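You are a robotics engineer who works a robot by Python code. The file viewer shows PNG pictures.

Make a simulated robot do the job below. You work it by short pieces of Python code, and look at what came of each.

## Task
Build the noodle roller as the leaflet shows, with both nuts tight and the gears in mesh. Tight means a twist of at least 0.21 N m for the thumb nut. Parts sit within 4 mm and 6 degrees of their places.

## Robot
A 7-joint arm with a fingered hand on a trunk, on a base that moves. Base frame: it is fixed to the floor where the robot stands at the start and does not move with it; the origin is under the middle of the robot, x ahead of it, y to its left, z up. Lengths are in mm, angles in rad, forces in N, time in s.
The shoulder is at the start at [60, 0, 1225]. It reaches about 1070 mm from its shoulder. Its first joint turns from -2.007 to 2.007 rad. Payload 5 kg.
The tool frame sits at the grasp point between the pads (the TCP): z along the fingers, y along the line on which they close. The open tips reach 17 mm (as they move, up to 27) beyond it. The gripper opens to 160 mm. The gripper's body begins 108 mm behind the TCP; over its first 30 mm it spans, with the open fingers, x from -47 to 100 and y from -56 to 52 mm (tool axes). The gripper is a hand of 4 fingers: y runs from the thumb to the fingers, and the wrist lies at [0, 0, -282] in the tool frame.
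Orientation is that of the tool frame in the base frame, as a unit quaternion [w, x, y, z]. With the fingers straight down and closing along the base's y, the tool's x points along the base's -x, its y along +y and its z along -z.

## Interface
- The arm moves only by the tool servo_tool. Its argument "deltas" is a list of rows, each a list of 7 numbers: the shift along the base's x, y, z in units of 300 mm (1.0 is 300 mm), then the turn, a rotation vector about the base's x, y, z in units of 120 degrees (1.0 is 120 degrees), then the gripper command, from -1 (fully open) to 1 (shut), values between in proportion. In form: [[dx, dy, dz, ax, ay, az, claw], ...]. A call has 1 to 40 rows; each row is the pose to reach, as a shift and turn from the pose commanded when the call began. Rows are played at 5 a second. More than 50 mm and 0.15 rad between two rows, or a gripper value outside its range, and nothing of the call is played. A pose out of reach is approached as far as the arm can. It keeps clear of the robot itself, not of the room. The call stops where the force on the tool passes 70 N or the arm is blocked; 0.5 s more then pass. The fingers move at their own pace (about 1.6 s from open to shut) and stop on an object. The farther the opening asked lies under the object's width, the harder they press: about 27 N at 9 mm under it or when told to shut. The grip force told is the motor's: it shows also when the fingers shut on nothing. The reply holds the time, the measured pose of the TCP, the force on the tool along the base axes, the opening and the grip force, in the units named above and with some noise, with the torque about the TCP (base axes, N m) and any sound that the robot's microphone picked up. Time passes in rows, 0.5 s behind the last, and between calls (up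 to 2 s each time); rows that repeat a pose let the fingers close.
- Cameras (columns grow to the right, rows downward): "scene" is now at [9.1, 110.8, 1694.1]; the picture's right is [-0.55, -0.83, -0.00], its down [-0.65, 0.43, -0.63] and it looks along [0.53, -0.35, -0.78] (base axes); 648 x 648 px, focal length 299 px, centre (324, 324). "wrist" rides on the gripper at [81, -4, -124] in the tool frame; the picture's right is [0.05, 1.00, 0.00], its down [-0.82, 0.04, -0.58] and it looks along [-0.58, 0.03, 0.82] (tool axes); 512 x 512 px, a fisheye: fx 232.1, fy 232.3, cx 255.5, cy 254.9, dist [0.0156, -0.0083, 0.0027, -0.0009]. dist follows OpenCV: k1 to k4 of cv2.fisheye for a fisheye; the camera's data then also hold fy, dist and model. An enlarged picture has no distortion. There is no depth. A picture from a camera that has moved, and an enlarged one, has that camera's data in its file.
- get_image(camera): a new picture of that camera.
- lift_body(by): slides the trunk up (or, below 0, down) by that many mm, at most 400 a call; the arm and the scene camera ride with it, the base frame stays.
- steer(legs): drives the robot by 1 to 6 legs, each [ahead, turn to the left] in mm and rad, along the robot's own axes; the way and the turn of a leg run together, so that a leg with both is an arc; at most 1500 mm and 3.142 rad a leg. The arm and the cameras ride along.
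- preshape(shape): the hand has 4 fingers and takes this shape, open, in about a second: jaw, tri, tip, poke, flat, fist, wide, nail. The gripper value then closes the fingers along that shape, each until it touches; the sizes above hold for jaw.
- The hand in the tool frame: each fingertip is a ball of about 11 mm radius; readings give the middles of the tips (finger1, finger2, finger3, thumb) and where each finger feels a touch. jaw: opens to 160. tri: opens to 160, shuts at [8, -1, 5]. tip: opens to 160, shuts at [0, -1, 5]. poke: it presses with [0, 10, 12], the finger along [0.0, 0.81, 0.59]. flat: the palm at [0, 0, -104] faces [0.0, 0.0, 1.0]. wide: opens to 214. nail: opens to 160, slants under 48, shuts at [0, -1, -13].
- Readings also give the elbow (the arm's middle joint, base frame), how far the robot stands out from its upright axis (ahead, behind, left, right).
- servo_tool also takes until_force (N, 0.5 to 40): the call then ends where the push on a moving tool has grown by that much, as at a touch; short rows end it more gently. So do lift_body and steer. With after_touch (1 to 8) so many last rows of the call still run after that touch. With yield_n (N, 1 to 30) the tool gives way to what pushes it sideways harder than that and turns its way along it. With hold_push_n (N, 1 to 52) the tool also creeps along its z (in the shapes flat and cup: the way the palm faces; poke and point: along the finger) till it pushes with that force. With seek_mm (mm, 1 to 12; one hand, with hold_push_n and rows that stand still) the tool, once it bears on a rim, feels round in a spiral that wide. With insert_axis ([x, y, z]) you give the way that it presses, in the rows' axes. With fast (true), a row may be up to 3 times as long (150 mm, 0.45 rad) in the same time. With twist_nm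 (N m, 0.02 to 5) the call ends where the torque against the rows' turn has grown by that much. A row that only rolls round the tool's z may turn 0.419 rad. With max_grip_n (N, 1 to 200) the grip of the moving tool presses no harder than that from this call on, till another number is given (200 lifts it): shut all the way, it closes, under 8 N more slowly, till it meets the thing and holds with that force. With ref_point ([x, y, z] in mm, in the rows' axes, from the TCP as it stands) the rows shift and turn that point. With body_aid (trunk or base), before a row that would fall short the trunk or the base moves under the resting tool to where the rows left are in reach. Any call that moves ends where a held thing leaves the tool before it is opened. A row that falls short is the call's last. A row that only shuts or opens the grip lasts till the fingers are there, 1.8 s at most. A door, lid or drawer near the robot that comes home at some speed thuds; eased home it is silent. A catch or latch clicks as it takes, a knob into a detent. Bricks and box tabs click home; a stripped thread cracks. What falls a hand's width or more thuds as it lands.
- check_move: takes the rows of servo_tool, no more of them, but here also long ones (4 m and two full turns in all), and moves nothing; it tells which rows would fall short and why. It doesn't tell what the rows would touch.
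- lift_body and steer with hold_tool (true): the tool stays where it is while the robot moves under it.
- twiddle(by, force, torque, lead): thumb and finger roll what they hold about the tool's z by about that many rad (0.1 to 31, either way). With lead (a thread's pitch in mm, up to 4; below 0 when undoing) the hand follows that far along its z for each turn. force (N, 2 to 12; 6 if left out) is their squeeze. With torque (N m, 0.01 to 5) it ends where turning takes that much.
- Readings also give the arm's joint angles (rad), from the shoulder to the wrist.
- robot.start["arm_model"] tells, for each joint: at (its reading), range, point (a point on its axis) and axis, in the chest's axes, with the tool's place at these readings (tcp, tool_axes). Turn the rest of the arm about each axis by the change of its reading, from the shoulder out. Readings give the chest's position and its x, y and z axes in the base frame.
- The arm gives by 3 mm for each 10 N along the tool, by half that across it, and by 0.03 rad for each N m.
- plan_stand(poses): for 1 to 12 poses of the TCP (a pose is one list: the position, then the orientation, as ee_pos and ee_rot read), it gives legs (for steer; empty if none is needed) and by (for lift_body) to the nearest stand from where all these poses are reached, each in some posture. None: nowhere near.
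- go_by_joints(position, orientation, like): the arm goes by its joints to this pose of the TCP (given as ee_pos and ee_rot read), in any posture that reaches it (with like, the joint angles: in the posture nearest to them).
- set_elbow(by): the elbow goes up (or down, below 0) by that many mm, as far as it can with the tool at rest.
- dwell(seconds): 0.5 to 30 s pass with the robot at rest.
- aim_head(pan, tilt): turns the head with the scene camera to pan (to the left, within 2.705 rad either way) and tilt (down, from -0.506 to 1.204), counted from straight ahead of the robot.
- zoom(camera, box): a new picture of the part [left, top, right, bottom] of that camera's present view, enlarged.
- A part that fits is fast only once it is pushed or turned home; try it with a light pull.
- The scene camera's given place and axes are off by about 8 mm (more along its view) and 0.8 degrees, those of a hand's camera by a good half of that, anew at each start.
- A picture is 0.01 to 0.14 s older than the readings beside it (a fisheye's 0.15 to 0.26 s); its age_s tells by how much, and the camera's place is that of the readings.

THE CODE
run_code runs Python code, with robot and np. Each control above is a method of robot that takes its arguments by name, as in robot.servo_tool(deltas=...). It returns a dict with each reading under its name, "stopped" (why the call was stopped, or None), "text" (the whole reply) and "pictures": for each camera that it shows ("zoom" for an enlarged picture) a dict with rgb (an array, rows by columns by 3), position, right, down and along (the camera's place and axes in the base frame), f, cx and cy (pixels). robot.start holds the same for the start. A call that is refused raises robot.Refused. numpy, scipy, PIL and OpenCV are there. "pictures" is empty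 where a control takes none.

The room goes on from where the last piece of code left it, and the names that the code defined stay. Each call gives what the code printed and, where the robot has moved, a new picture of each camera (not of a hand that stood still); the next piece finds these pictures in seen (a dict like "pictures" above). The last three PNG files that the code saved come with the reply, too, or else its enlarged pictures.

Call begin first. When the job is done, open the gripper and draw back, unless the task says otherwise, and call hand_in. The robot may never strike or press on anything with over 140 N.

Request:
begin()

```text
The code runs in /workdir/runs/start0.
clock: 0.0
ee_pos: [69.3, -471.5, 1154.8]
ee_rot: [0.0, -0.001, 1.0, 0.0]
ft_force: [-0.2, -0.1, -0.5]
torque: [0.03, 0.02, 0.01]
grip_width: 160.0
gripper_force: 0.1
shape: jaw
fingertips: [[31.0, 89.8, 6.8], [-0.2, 89.9, 6.8], [-30.3, 90.8, 7.2], [0.1, -91.6, 3.6]]
joint angles: [0.447, 0.627, -1.459, 1.904, 0.241, 1.468, 2.159]
elbow: [249.2, -135.7, 1533.8]
trunk travel left (down, up): [-834.0, 156.0]
robot x, y, heading: [-0.1, 3.1, 0.004]
stands out: [336.0, 302.0, 345.0, 580.0]
chest position: [0.7, -0.4, 1222.8]
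chest axes: [[1.0, 0.0, 0.0], [0.0, 1.0, 0.0001], [0.0, -0.0001, 1.0]]
head pan, tilt: [-0.583, 0.888]
at 0 s; pictures: scene, wrist
```

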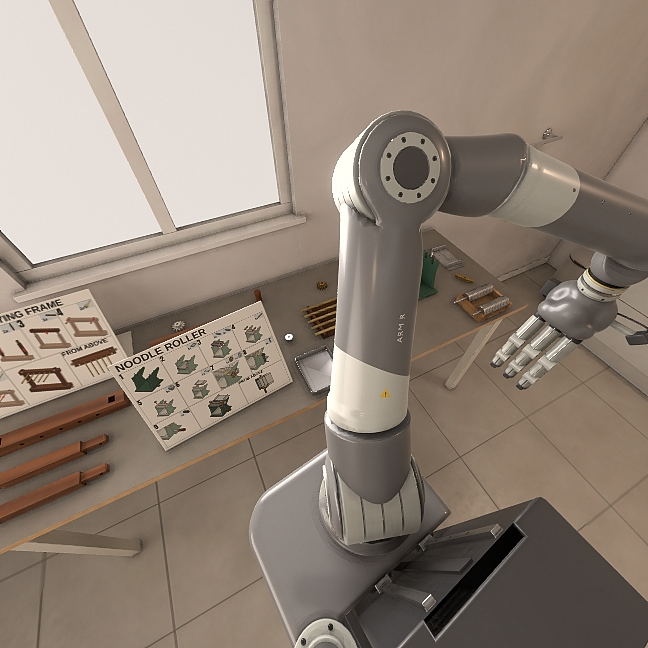

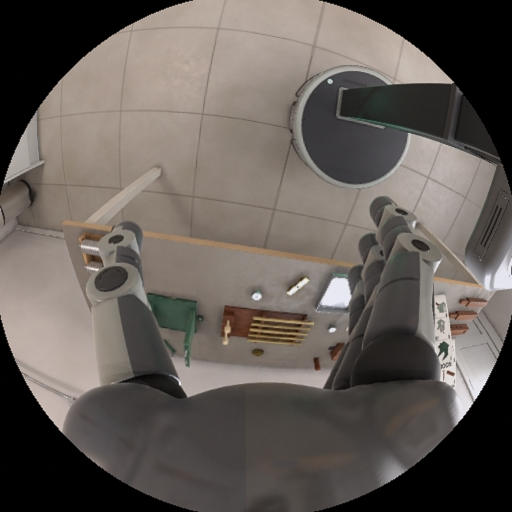

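```python
print(robot.start.keys())
print(robot.start['arm_model'])
for k,v in robot.start['pictures'].items():
    print(k,{a:b for a,b in v.items() if a!='rgb'})
r=robot.zoom(camera='scene',box=[105,285,305,485])
print(r['text'])
print({a:(b if a!='rgb' else b.shape) for a,b in r['pictures']['zoom'].items()})
```

```text
dict_keys(['stopped', 'text', 'clock', 'ee_pos', 'ee_rot', 'ft_force', 'torque', 'grip_width', 'gripper_force', 'shape', 'fingertips', 'joint angles', 'elbow', 'trunk travel left (down, up)', 'robot x, y, heading', 'stands out', 'chest position', 'chest axes', 'head pan, tilt', 'pictures', 'arm_model'])
{'at': [0.44698, 0.62622, -1.45875, 1.90415, 0.24016, 1.468, 2.15827], 'range': [[-1.95477, 1.95477], [-0.31416, 2.70526], [-2.56563, 2.56563], [0.03491, 2.56563], [-2.86234, 2.86234], [-2.86234, 2.86234], [-3.00197, 3.00197]], 'point': [[60.0, 0.1, -99.9], [60.0, 0.1, 0.1], [121.3, -29.3, 94.1], [250.7, -134.9, 311.0], [202.8, -257.2, 299.3], [68.7, -471.3, 211.9], [68.7, -471.3, 141.9]], 'axis': [[0.0, -0.0001, -1.0], [0.4323, 0.9017, -0.0001], [0.5284, -0.2533, 0.8103], [0.7744, -0.2474, -0.5823], [-0.5017, -0.8009, -0.327], [0.4798, -0.7209, -0.5], [0.0, -0.0002, -1.0]], 'slides': [False, False, False, False, False, False, False], 'tcp': [68.7, -471.3, -69.9], 'tool_axes': [[-1.0, 0.0002, 0.0], [0.0002, 1.0, -0.0002], [0.0, -0.0002, -1.0]]}
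scene {'position': array([   9.1,  110.8, 1694.1]), 'right': array([-5.510e-01, -8.345e-01, -1.000e-04]), 'down': array([-0.6476,  0.4276, -0.6306]), 'along': array([ 0.5263, -0.3474, -0.7761]), 'f': 299.0, 'cx': 324.0, 'cy': 324.0, 'age_s': 0.015}
wrist {'position': array([ -13.5, -475.9, 1278. ]), 'right': array([-5.160e-02,  9.987e-01, -6.000e-04]), 'down': array([0.8147, 0.0424, 0.5783]), 'along': array([ 0.5776,  0.0294, -0.8158]), 'f': 232.1, 'cx': 255.5, 'cy': 254.9, 'fy': 232.3, 'dist': array([ 0.0156, -0.0083,  0.0027, -0.0009]), 'model': 'fisheye', 'age_s': 0.243}
3.24 times; it has an f, cx and cy of its own
{'position': array([   9.1,  110.8, 1694.1]), 'right': array([-5.510e-01, -8.345e-01, -1.000e-04]), 'down': array([-0.6476,  0.4276, -0.6306]), 'along': array([ 0.5263, -0.3474, -0.7761]), 'f': 968.9, 'cx': 709.6, 'cy': 126.4, 'age_s': 0.015, 'rgb': (648, 648, 3)}
at 0 s; pictures: 002_zoom.png
```

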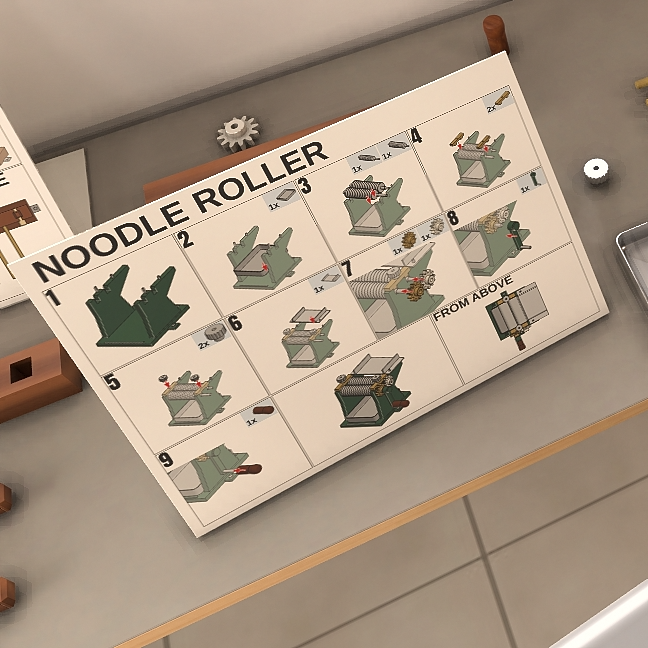

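```python
from PIL import Image
import cv2
def Z(cam,box,name=None):
    r=robot.zoom(camera=cam,box=[int(b) for b in box])
    p=r['pictures']['zoom']
    if name: Image.fromarray(p['rgb']).save(name)
    return p
for i,b in enumerate([[110,345,200,435],[170,315,260,405],[210,295,300,385]]):
    p=Z('scene',b)
    Image.fromarray(p['rgb']).resize((1100,1100),Image.LANCZOS).save(f'l{i}.png')
```

```text
at 0 s; pictures: l0.png, l1.png, l2.png
```

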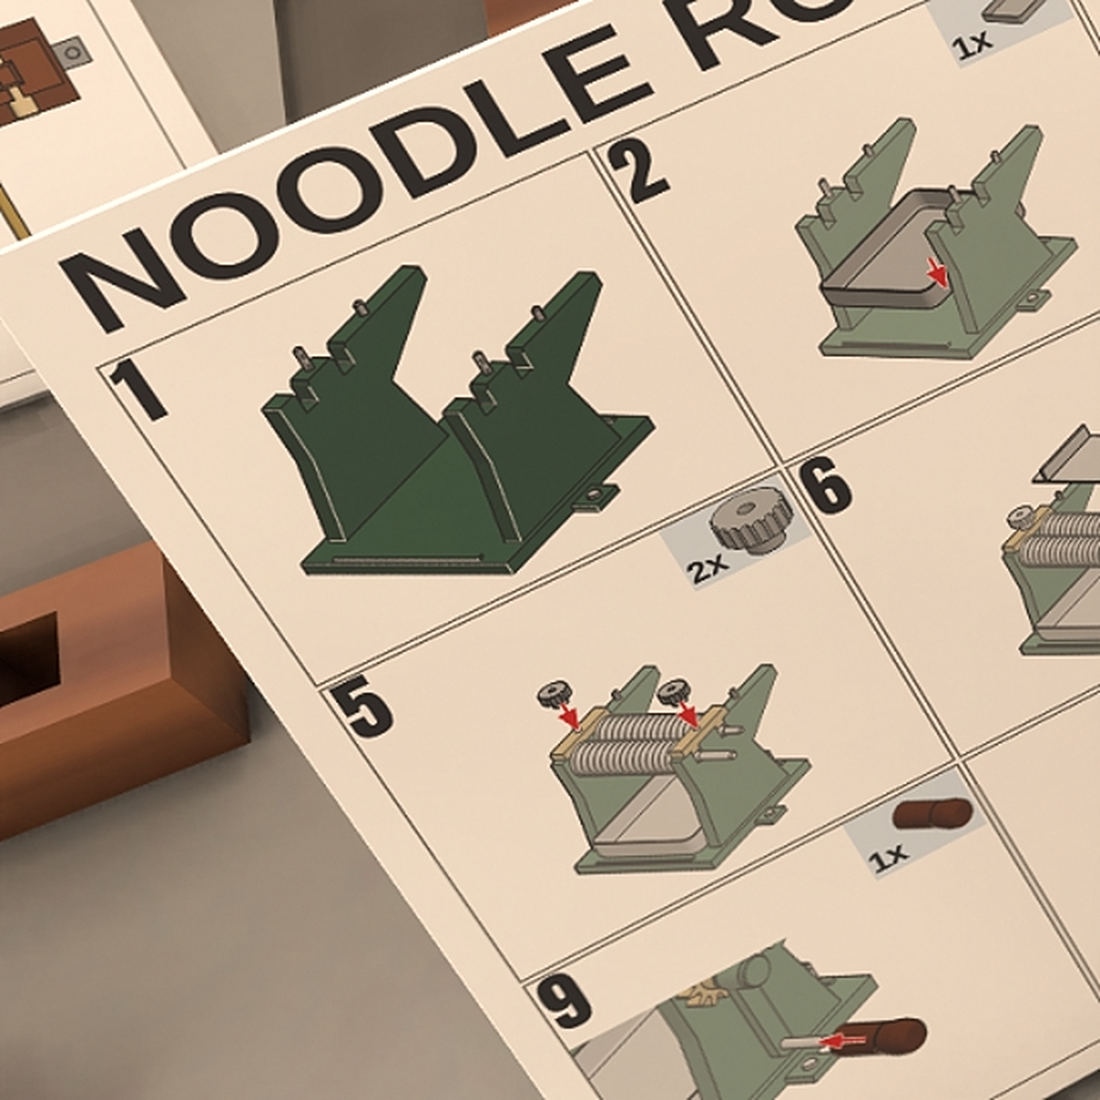

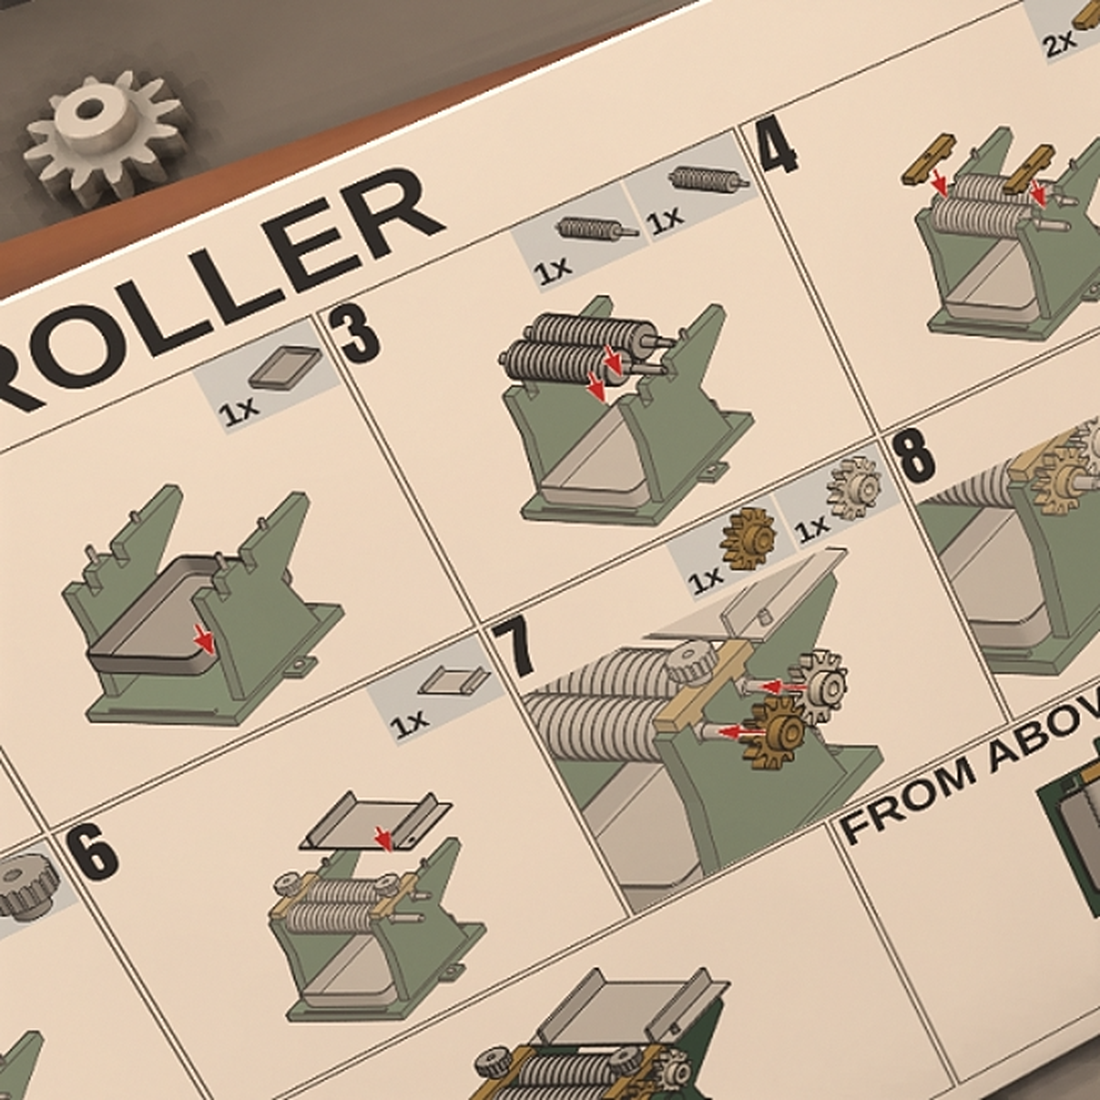

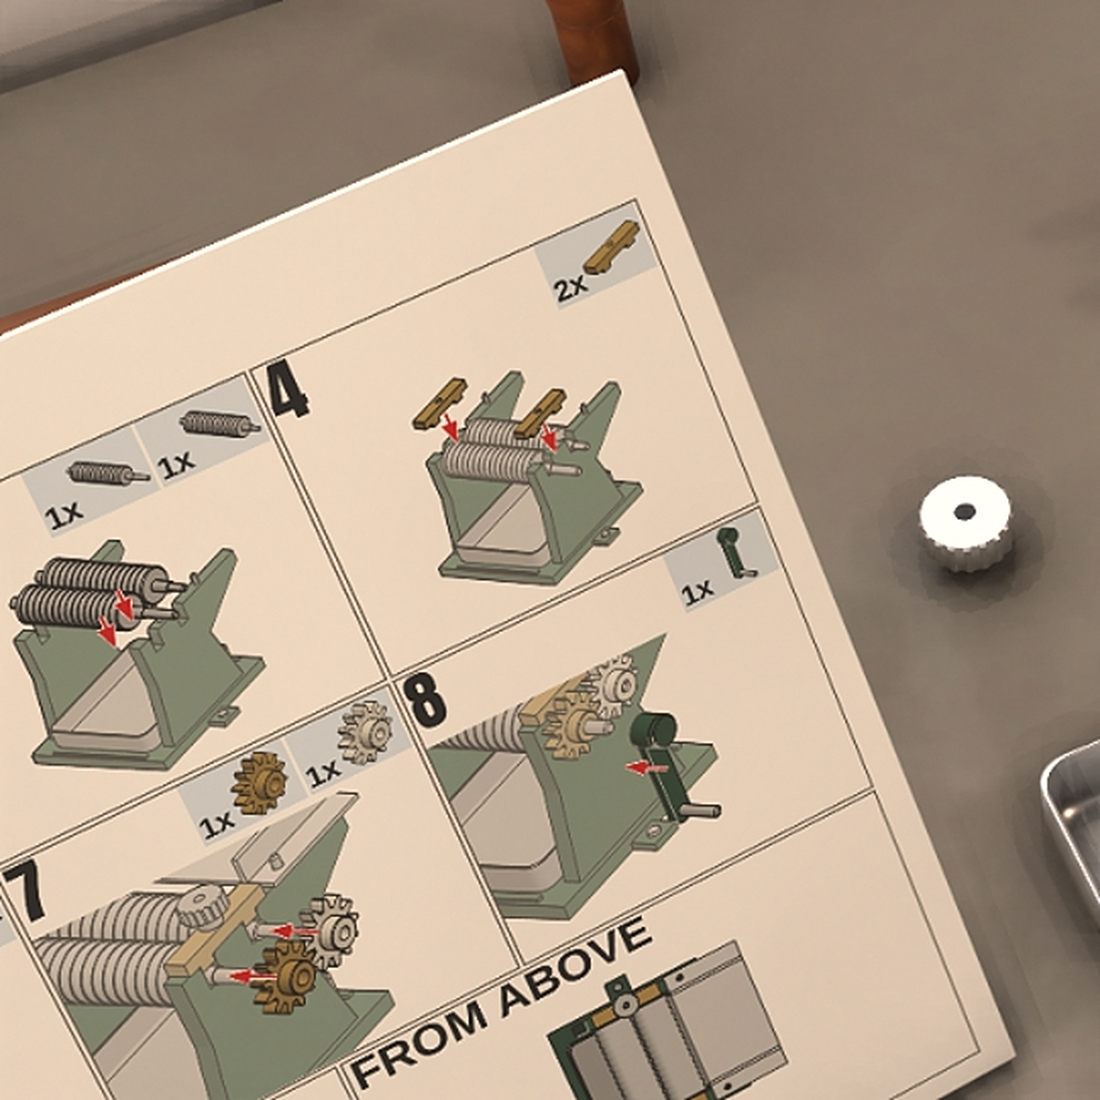

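```python
for i,b in enumerate([[195,355,285,445],[405,225,525,345],[265,265,385,405]]):
    p=Z('scene',b)
    Image.fromarray(p['rgb']).resize((1100,1100*p['rgb'].shape[0]//p['rgb'].shape[1]),Image.LANCZOS).save(f'l{i}.png')
```

```text
at 0 s; pictures: l0.png, l1.png, l2.png
```

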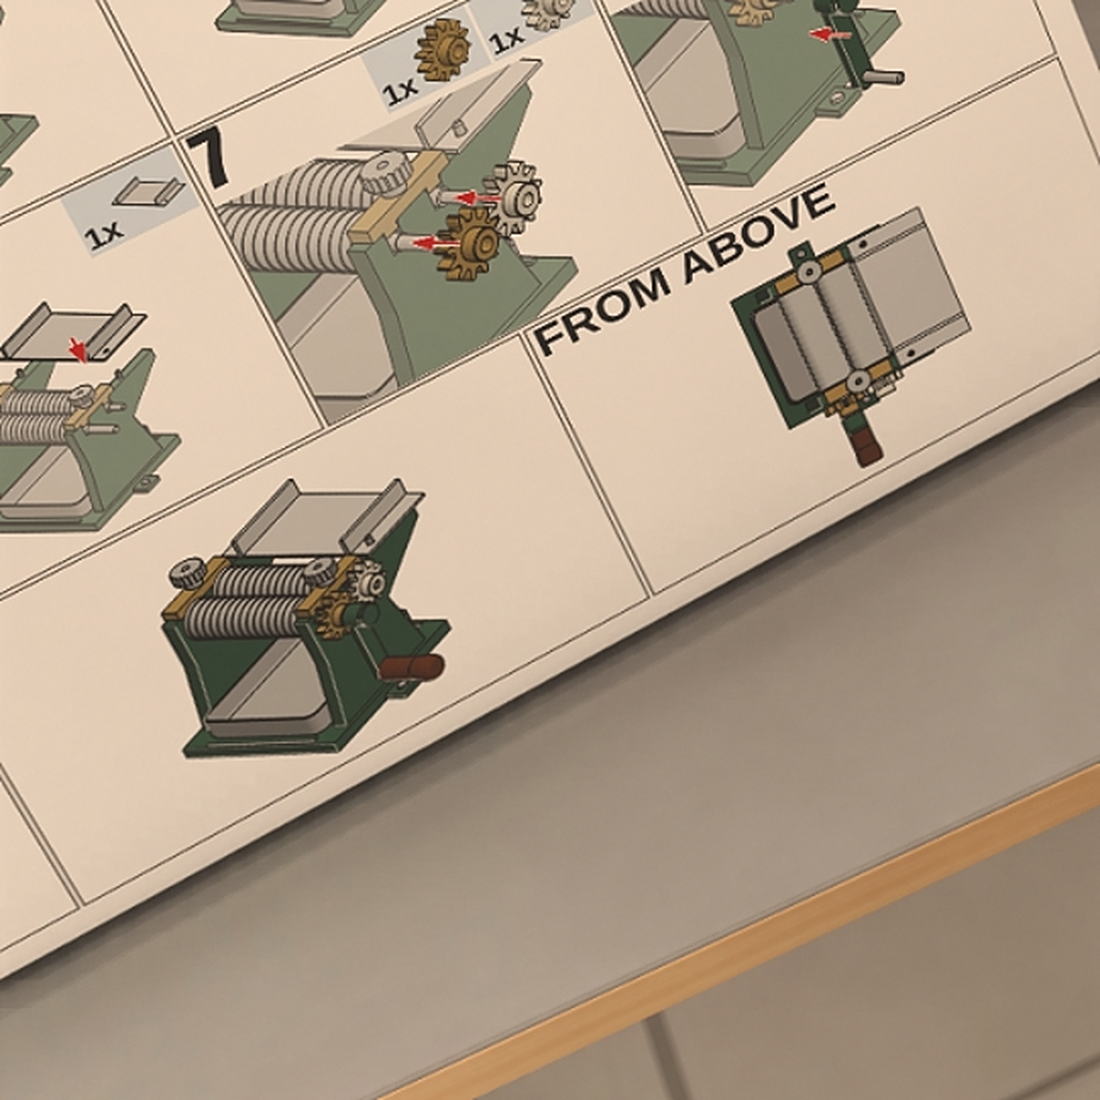

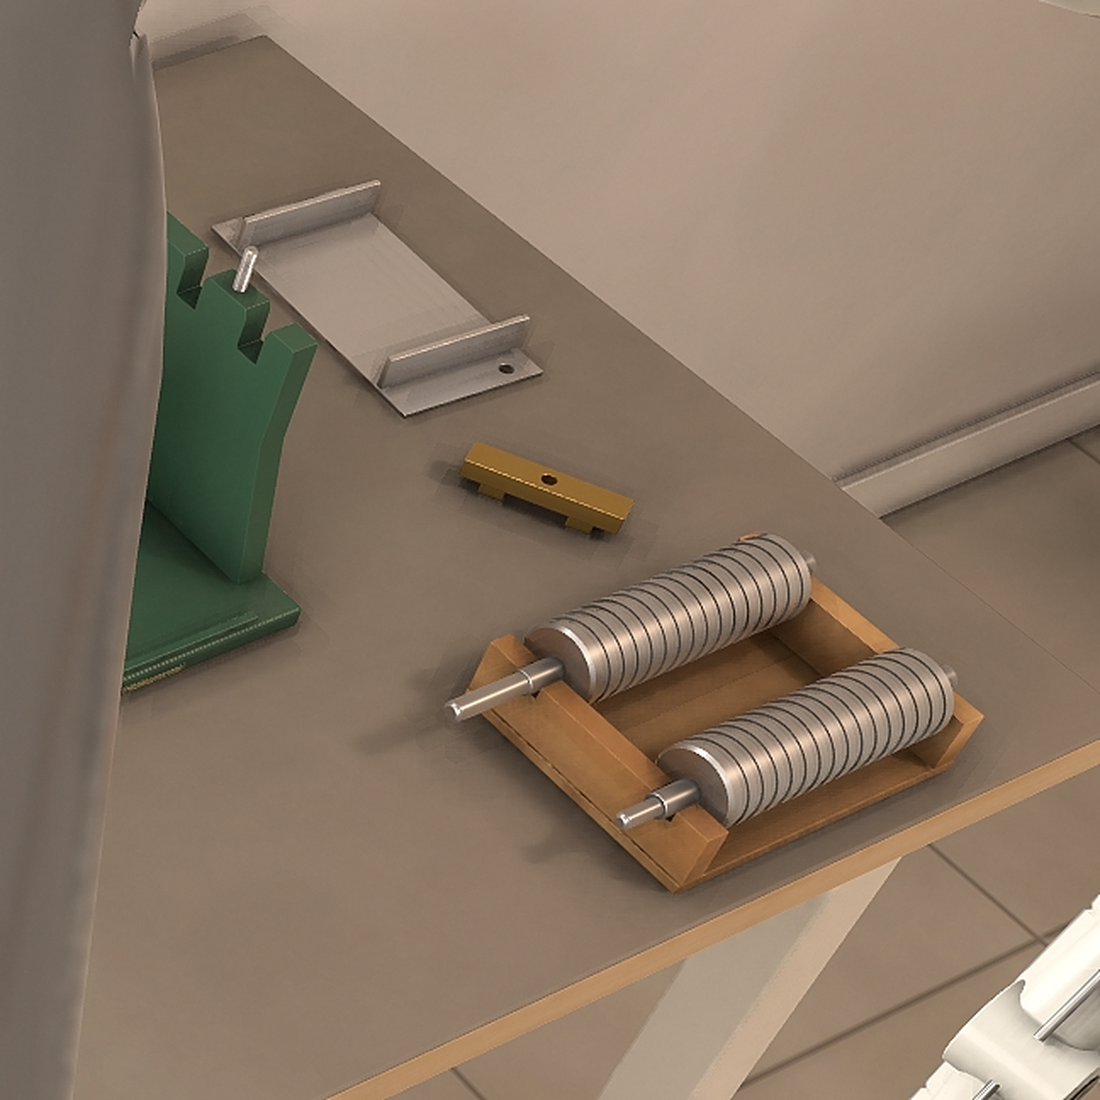

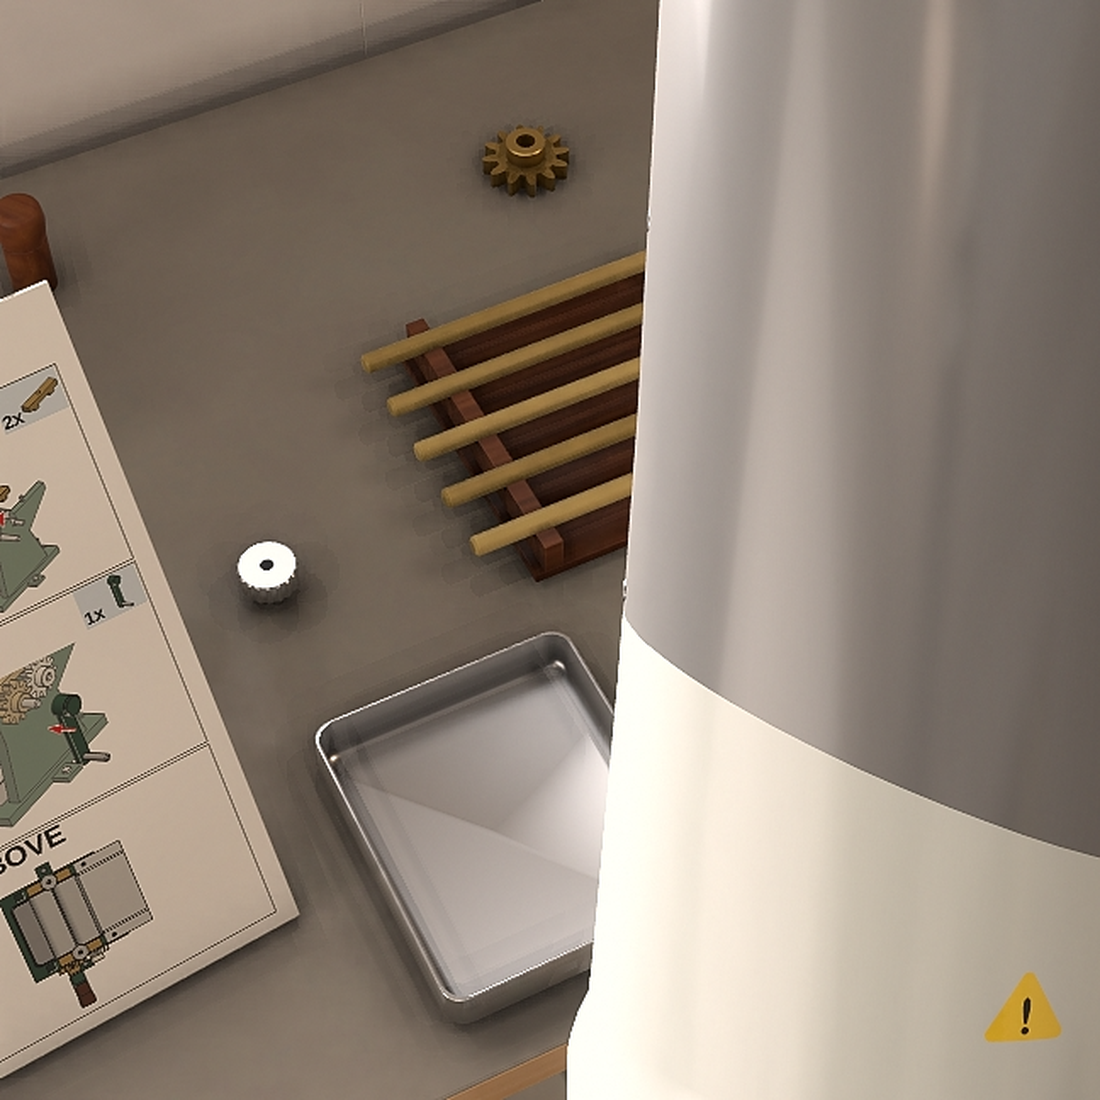

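```python
from scipy.spatial.transform import Rotation as Rot
import time
np.set_printoptions(precision=3,suppress=True,linewidth=150)
def ray(p,u,v):
    if p.get('model')=='fisheye':
        K=np.array([[p['f'],0,p['cx']],[0,p['fy'],p['cy']],[0,0,1]])
        x=(u-p['cx'])/p['f']; y=(v-p['cy'])/p['fy']; rd=np.hypot(x,y)
        k=p['dist']; th=rd
        for _ in range(20):
            f=th*(1+k[0]*th**2+k[1]*th**4+k[2]*th**6+k[3]*th**8)-rd
            df=1+3*k[0]*th**2+5*k[1]*th**4+7*k[2]*th**6+9*k[3]*th**8
            th-=f/df
        s=np.sin(th)/max(rd,1e-9)
        d=x*s*p['right']+y*s*p['down']+np.cos(th)*p['along']
    else:
        d=(u-p['cx'])/p['f']*p['right']+(v-p['cy'])/p['f']*p['down']+p['along']
    return np.array(p['position'],float),d/np.linalg.norm(d)
def proj(p,X):
    X=np.asarray(X,float); d=X-p['position']
    x,y,z=d@p['right'],d@p['down'],d@p['along']
    if p.get('model')=='fisheye':
        r=np.hypot(x,y); th=np.arctan2(r,z); k=p['dist']
        td=th*(1+k[0]*th**2+k[1]*th**4+k[2]*th**6+k[3]*th**8)
        return np.stack([p['cx']+p['f']*td*x/r,p['cy']+p['fy']*td*y/r],-1)
    return np.stack([p['cx']+p['f']*x/z,p['cy']+p['f']*y/z],-1)
def onz(p,u,v,z):
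    o,d=ray(p,u,v); return o+d*(z-o[2])/d[2]
def tri(*rays):
    A=np.zeros((3,3));b=np.zeros(3)
    for o,d in rays:
        M=np.eye(3)-np.outer(d,d);A+=M;b+=M@o
    X=np.linalg.solve(A,b)
    return X,[round(float(np.linalg.norm(np.cross(X-o,d))),1) for o,d in rays]
S0=robot.start['pictures']['scene'];W0=robot.start['pictures']['wrist']
print('nut',tri(ray(S0,289,336.7),ray(W0,331.5,329)))
print('gear',tri(ray(S0,322,285),ray(W0,258,352)))
print('tray corner',tri(ray(S0,313,394),ray(W0,334,275)))
for i,b in enumerate([[40,200,240,400],[190,230,350,390]]):
    p=Z('wrist',b,f'l{i}.png')
```

```text
nut (array([ 656.947, -156.463,  778.226]), [4.9, 4.9])
gear (array([ 829.137, -420.573,  772.038]), [3.2, 3.2])
tray corner (array([ 484.461, -149.774,  641.073]), [25.7, 25.7])
at 0 s; pictures: l0.png, l1.png
```

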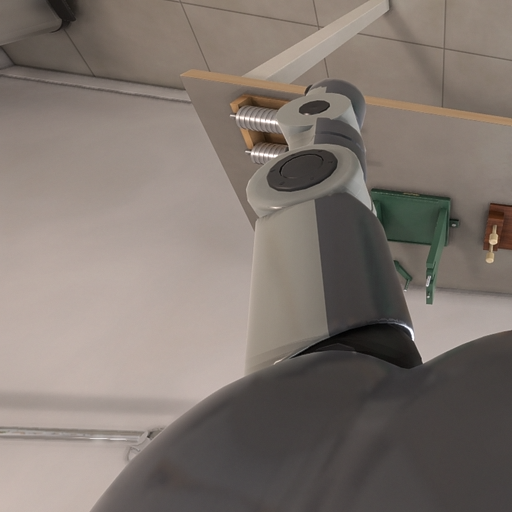

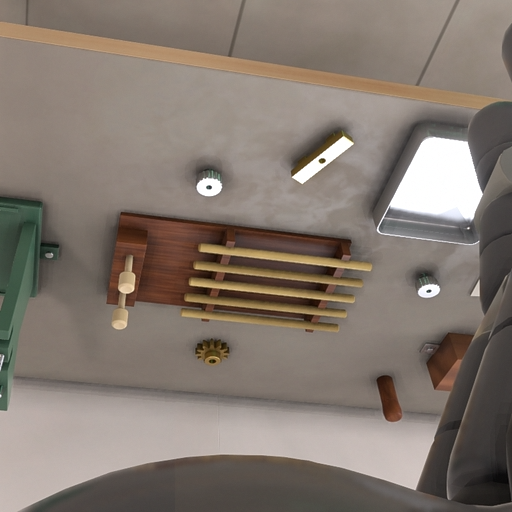

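```python
for n,(u,v) in dict(edgeL=(0,551),edgeM=(320,403),edgeR=(527,305),backR=(434,229),back=(200,302),rollers=(480,300),cap=(464,279),chute=(446,258),framecorner=(437,292),tray=(316,370),gearS=(178,326),handle=(258,297),leafBL=(166,451),leafBR=(292,381)).items():
    print(n,onz(S0,u,v,760))
for n,(u,v) in dict(c1=(62,222),e=(300,259),c2=(475,285),nut2=(257,296),cap2=(297,287),frame=(175,310),lug=(200,318)).items():
    print(n,onz(W0,u,v,760))
r=robot.aim_head(pan=-1.6,tilt=0.7); print(r['text'])
Image.fromarray(r['pictures']['scene']['rgb']).save('l0.png')
r=robot.aim_head(pan=0.6,tilt=0.8); 
Image.fromarray(r['pictures']['scene']['rgb']).save('l1.png')
r=robot.aim_head(pan=-2.6,tilt=0.7); 
Image.fromarray(r['pictures']['scene']['rgb']).save('l2.png')
```

```text
edgeL [479.383 767.043 760.   ]
edgeM [ 368.354 -110.419  760.   ]
edgeR [  254.474 -1083.497   760.   ]
backR [  867.878 -1171.268   760.   ]
back [1036.395   68.833  760.   ]
rollers [ 383.498 -941.204  760.   ]
cap [ 510.637 -989.555  760.   ]
chute [  660.865 -1036.446   760.   ]
framecorner [ 519.71 -823.16  760.  ]
tray [ 481.344 -166.599  760.   ]
gearS [956.068 186.151 760.   ]
handle [ 926.665 -151.334  760.   ]
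leafBL [494.449 357.052 760.   ]
leafBR [490.388 -73.219 760.   ]
c1 [  257.147 -1079.368   760.   ]
e [ 360.821 -331.914  760.   ]
c2 [469.676 556.428 760.   ]
nut2 [ 512.064 -444.275  760.   ]
cap2 [ 467.829 -322.981  760.   ]
frame [ 606.026 -728.834  760.   ]
lug [ 639.49  -641.133  760.   ]
clock: 1.7
ee_pos: [69.3, -471.5, 1154.8]
ee_rot: [0.0, -0.001, 1.0, 0.0]
ft_force: [0.1, 0.1, 0.1]
torque: [0.01, 0.01, 0.01]
grip_width: 160.0
gripper_force: 0.0
shape: jaw
fingertips: [[31.0, 89.8, 6.8], [-0.2, 89.9, 6.8], [-30.3, 90.8, 7.2], [0.1, -91.6, 3.6]]
joint angles: [0.447, 0.627, -1.459, 1.904, 0.241, 1.468, 2.159]
elbow: [249.2, -135.7, 1533.8]
trunk travel left (down, up): [-834.0, 156.0]
robot x, y, heading: [-0.1, 3.1, 0.004]
stands out: [336.0, 302.0, 345.0, 580.0]
chest position: [0.7, -0.4, 1222.8]
chest axes: [[1.0, 0.0, 0.0], [0.0, 1.0, 0.0001], [0.0, -0.0001, 1.0]]
head pan, tilt: [-1.602, 0.7]
Traceback (most recent call last):
  File "code5", line 7, in <module>
    Image.fromarray(r['pictures']['scene']['rgb']).save('l0.png')
                    ~~~~~~~~~~~~~^^^^^^^^^
KeyError: 'scene'
at 2 s; pictures: scene, wrist
```

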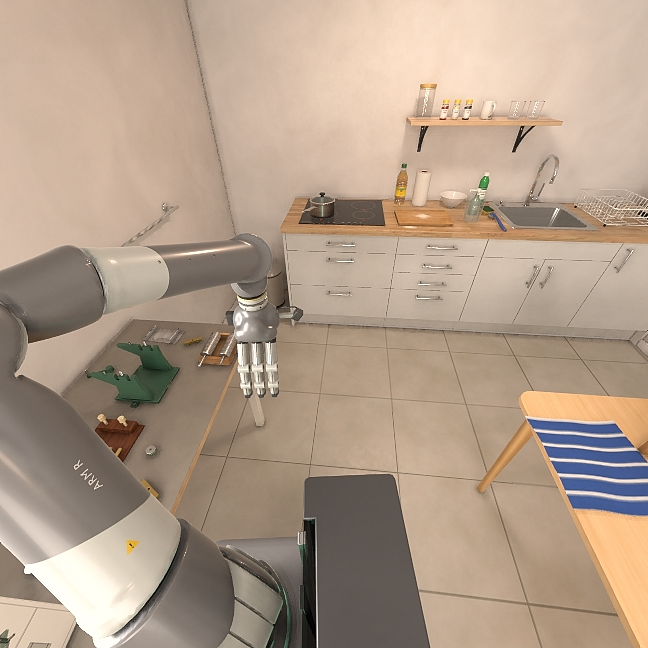

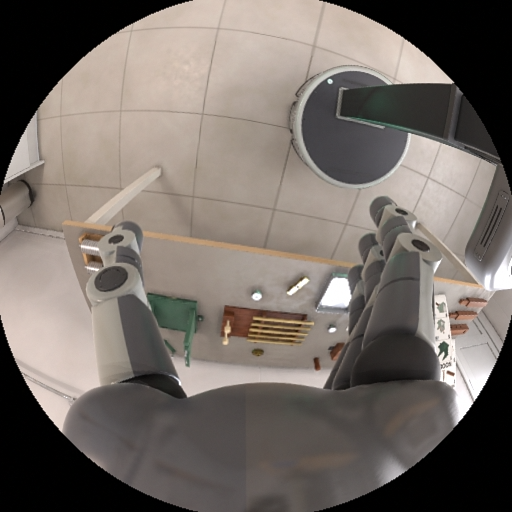

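```python
def img(cam):
    return robot.get_image(camera=cam)['pictures'][cam]
def sv(p,name,scale=1):
    a=p['rgb'] if isinstance(p,dict) else p
    im=Image.fromarray(a)
    if scale!=1: im=im.resize((int(im.width*scale),int(im.height*scale)),Image.LANCZOS)
    im.save(name)
S1=img('scene')
pA=Z('scene',[75,310,205,440]); sv(pA,'l0.png',1.6)
robot.aim_head(pan=0.6,tilt=0.8); sv(img('scene'),'l1.png')
robot.aim_head(pan=2.6,tilt=0.7); sv(img('scene'),'l2.png')
robot.aim_head(pan=0.0,tilt=0.8)
```

```text
at 9 s; pictures: scene, wrist, l0.png, l1.png, l2.png
```

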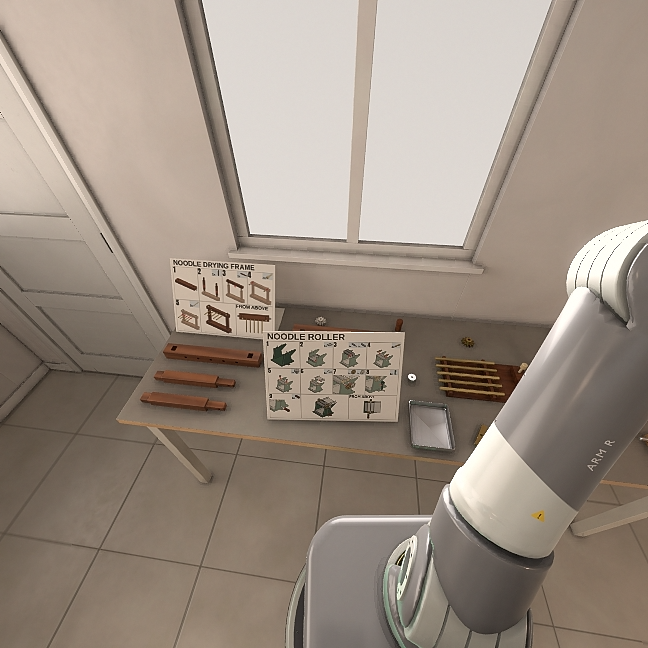

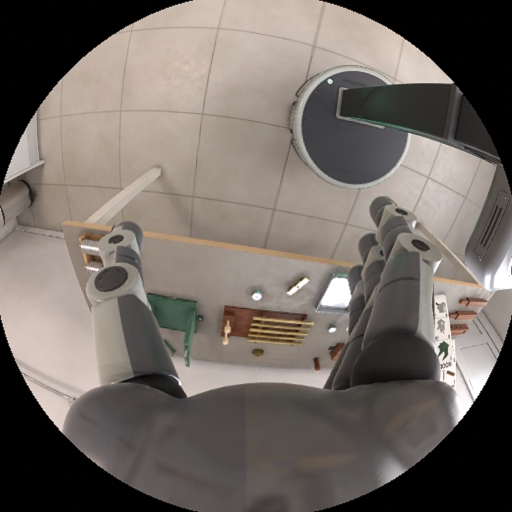

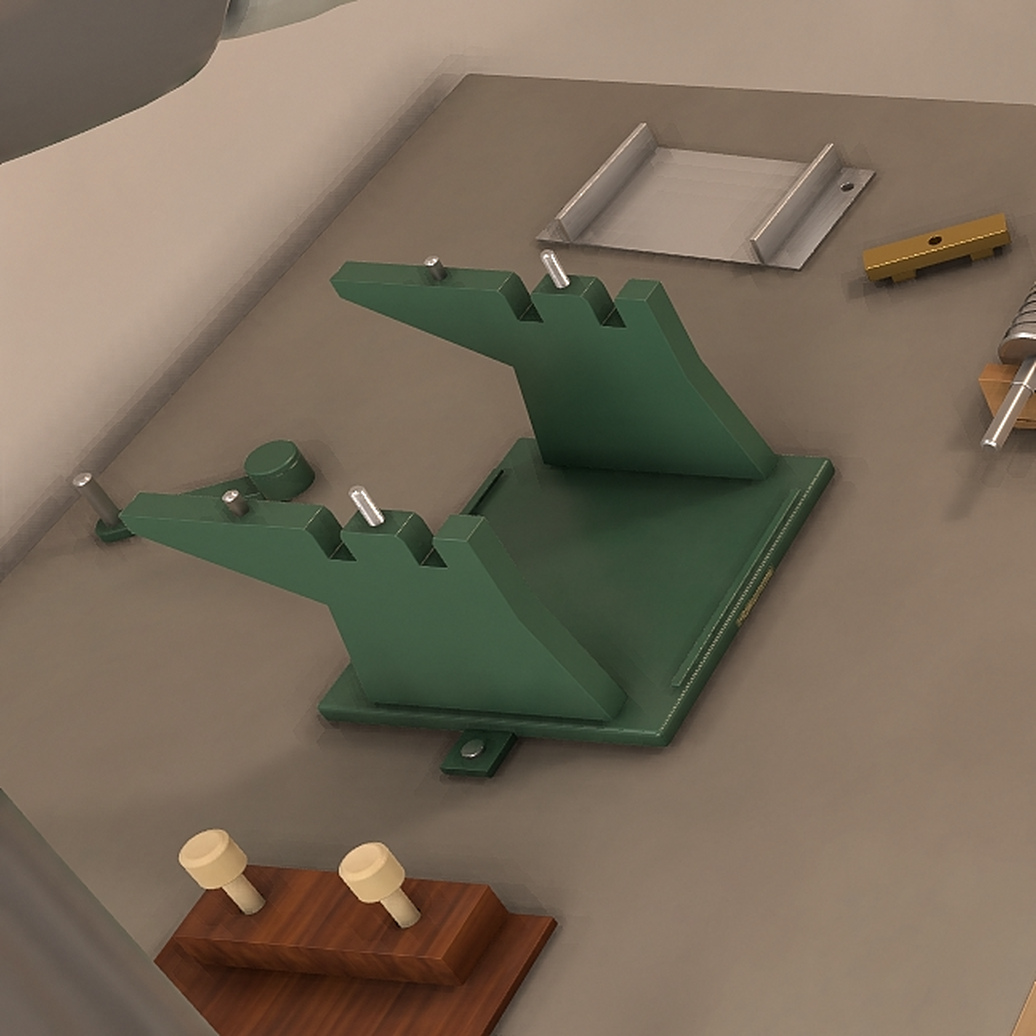

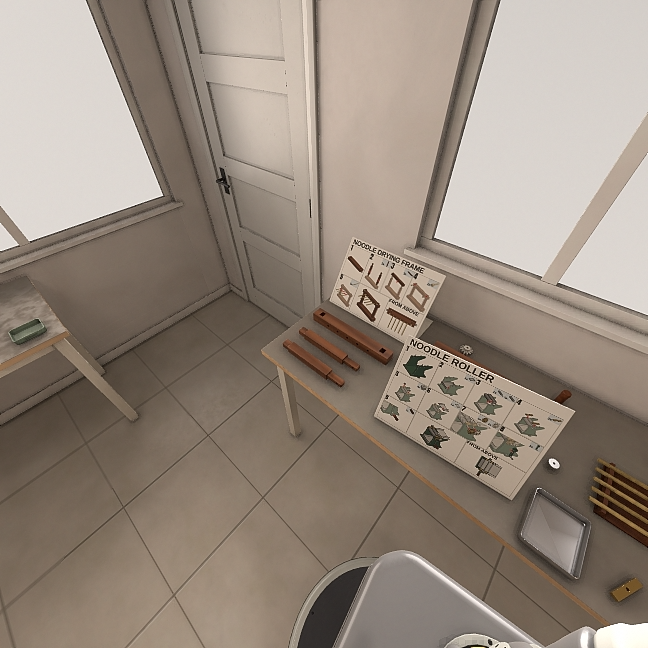

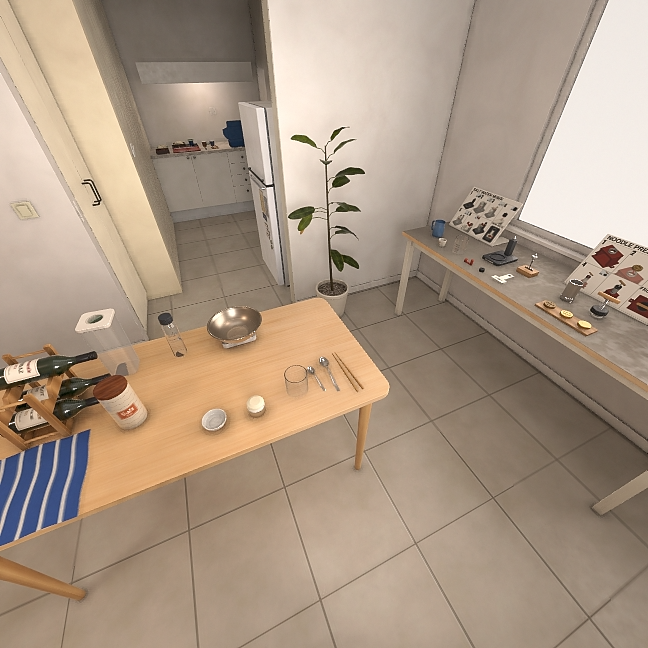

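```python
ST={'r':robot.start,'g':-1.0}
def q2R(q): return Rot.from_quat([q[1],q[2],q[3],q[0]]).as_matrix()
def R2q(R):
    x,y,z,w=Rot.from_matrix(R).as_quat(); return [float(w),float(x),float(y),float(z)]
def Rz(a): return Rot.from_euler('z',a,degrees=True).as_matrix()
def Rx(a): return Rot.from_euler('x',a,degrees=True).as_matrix()
def Ry(a): return Rot.from_euler('y',a,degrees=True).as_matrix()
RD=np.diag([-1.,1,-1])
def down(yaw): return Rz(yaw)@RD
def upd(r):
    if 'ee_pos' in r: ST['r']=r
    return r
def P(): return np.array(ST['r']['ee_pos'],float)
def RR(): return q2R(ST['r']['ee_rot'])
def gw(w): return float(np.clip(1-2*w/160,-1,1))
def brief(r=None,tag=''):
    r=r or ST['r']
    extra=[l for l in r['text'].split('\n') if not any(l.startswith(k) for k in ['clock','ee_pos','ee_rot','ft_force','torque:','grip_width','gripper_force','shape','fingertips','joint angles','elbow','trunk travel','robot x','stands out','chest','head pan'])]
    print(tag,'t',r['clock'],'p',r['ee_pos'],'q',r['ee_rot'],'F',r['ft_force'],'T',r['torque'],'w',r['grip_width'],'gf',r['gripper_force'],'| stop:',r['stopped'],'|',' ; '.join(extra))
def mkrows(dp,rv,g,step=40,ang=0.12,hold=0):
    n=int(max(1,np.ceil(np.linalg.norm(dp)/step),np.ceil(np.linalg.norm(rv)/ang)))
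    rows=[[*(dp*i/n/300),*(rv*i/n/np.radians(120)),g] for i in range(1,n+1)]
    rows+= [rows[-1]]*hold
    return [[float(x) for x in row] for row in rows]
def rel(dp=(0,0,0),rv=(0,0,0),g=None,step=40,ang=0.12,hold=0,q=False,**kw):
    if g is None: g=ST['g']
    ST['g']=g
    dp=np.array(dp,float);rv=np.array(rv,float)
    rows=mkrows(dp,rv,g,step,ang,hold)
    if len(rows)>40:
        k=int(np.ceil(len(rows)/38))
        for i in range(k):
            r=upd(robot.servo_tool(deltas=mkrows(dp/k,rv/k,g,step,ang,hold if i==k-1 else 0),**kw))
            if r['stopped']: break
    else:
        r=upd(robot.servo_tool(deltas=rows,**kw))
    if not q or r['stopped']: brief(r)
    return r
def delta(p,R):
    dp=np.zeros(3) if p is None else np.array(p,float)-P()
    rv=np.zeros(3) if R is None else Rot.from_matrix(R@RR().T).as_rotvec()
    return dp,rv
def move(p=None,R=None,g=None,**kw):
    dp,rv=delta(p,R); return rel(dp,rv,g,**kw)
def chk(p,R=None):
    dp,rv=delta(p,R)
    rows=mkrows(dp,rv,ST['g'],step=max(45,np.linalg.norm(dp)/39),ang=max(0.14,np.linalg.norm(rv)/39))
    t=robot.check_move(deltas=rows)['text']; print('chk',t); return t
def joints(): print('J',ST['r']['joint angles'],'elbow',ST['r']['elbow'],'trunk',ST['r']['trunk travel left (down, up)'],'xy',ST['r']['robot x, y, heading'],'out',ST['r']['stands out'])
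upd(robot.dwell(seconds=0.5)); brief()
chk([350,-450,1130],down(-7))
chk([480,-300,1050],down(-7))
chk([600,-600,1100],down(-7))
```

```text
 t 9.7 p [69.3, -471.5, 1154.8] q [0.0, -0.001, 1.0, 0.0] F [0.8, -0.1, -0.5] T [0.0, -0.01, -0.05] w 160.0 gf 0.0 | stop: None | mean force: [0.05, 0.02, 0.04]
chk every row is in reach
fingertips at the last pose, as now bent (base frame): [[331.0, -357.0, 1123.0], [361.0, -361.0, 1123.0], [390.0, -364.0, 1123.0], [338.0, -541.0, 1126.0]]
chk every row is in reach
fingertips at the last pose, as now bent (base frame): [[461.0, -207.0, 1043.0], [491.0, -211.0, 1043.0], [520.0, -214.0, 1043.0], [468.0, -391.0, 1046.0]]
chk would fall short: row 12, 13 (row 12: joint 7 at its end (1 is at the shoulder); short by 8.0 mm and 0.0 rad; no clear posture reaches the last pose from here; it does with the base 200.0 mm ahead and 0.0 to the left; it does with the tool turned by [-0.07, -0.524, 0.0] rad about the base axes; with body_aid the robot looks for a place from which the rows are in reach)
fingertips at the last pose, as now bent (base frame): [[581.0, -507.0, 1093.0], [611.0, -511.0, 1093.0], [640.0, -514.0, 1093.0], [588.0, -691.0, 1096.0]]
at 10 s; pictures: scene, wrist
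```

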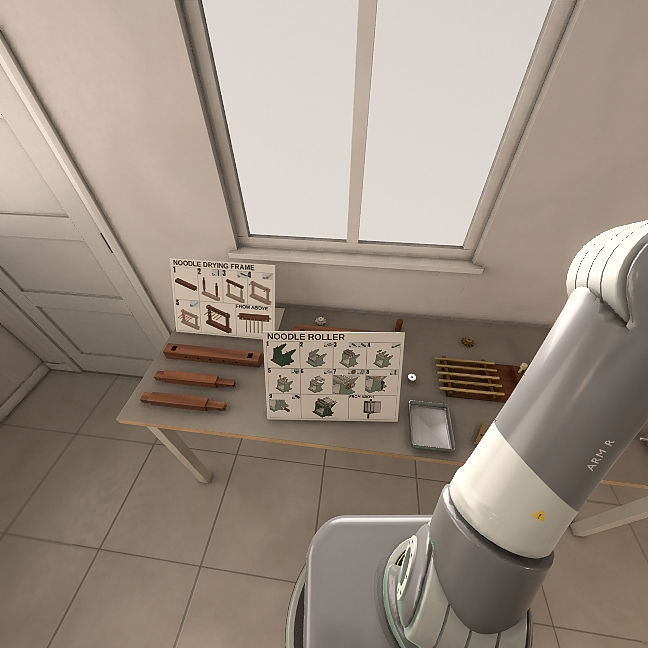

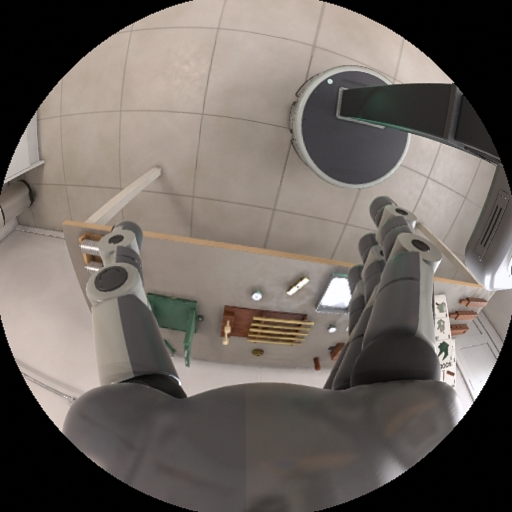

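```python
S2=img('scene')
for i,b in enumerate([[330,365,402,425],[264,370,342,424],[330,335,404,385]]):
    c=[(b[0]+b[2])/2,(b[1]+b[3])/2];h=max(b[2]-b[0],b[3]-b[1])/2
    p=Z('scene',[c[0]-h,c[1]-h,c[0]+h,c[1]+h]); print(p['f'])
    sv(p,f'l{i}.png',2)
```

```text
2691.4
2484.4
2618.7
at 10 s; pictures: l0.png, l1.png, l2.png
```

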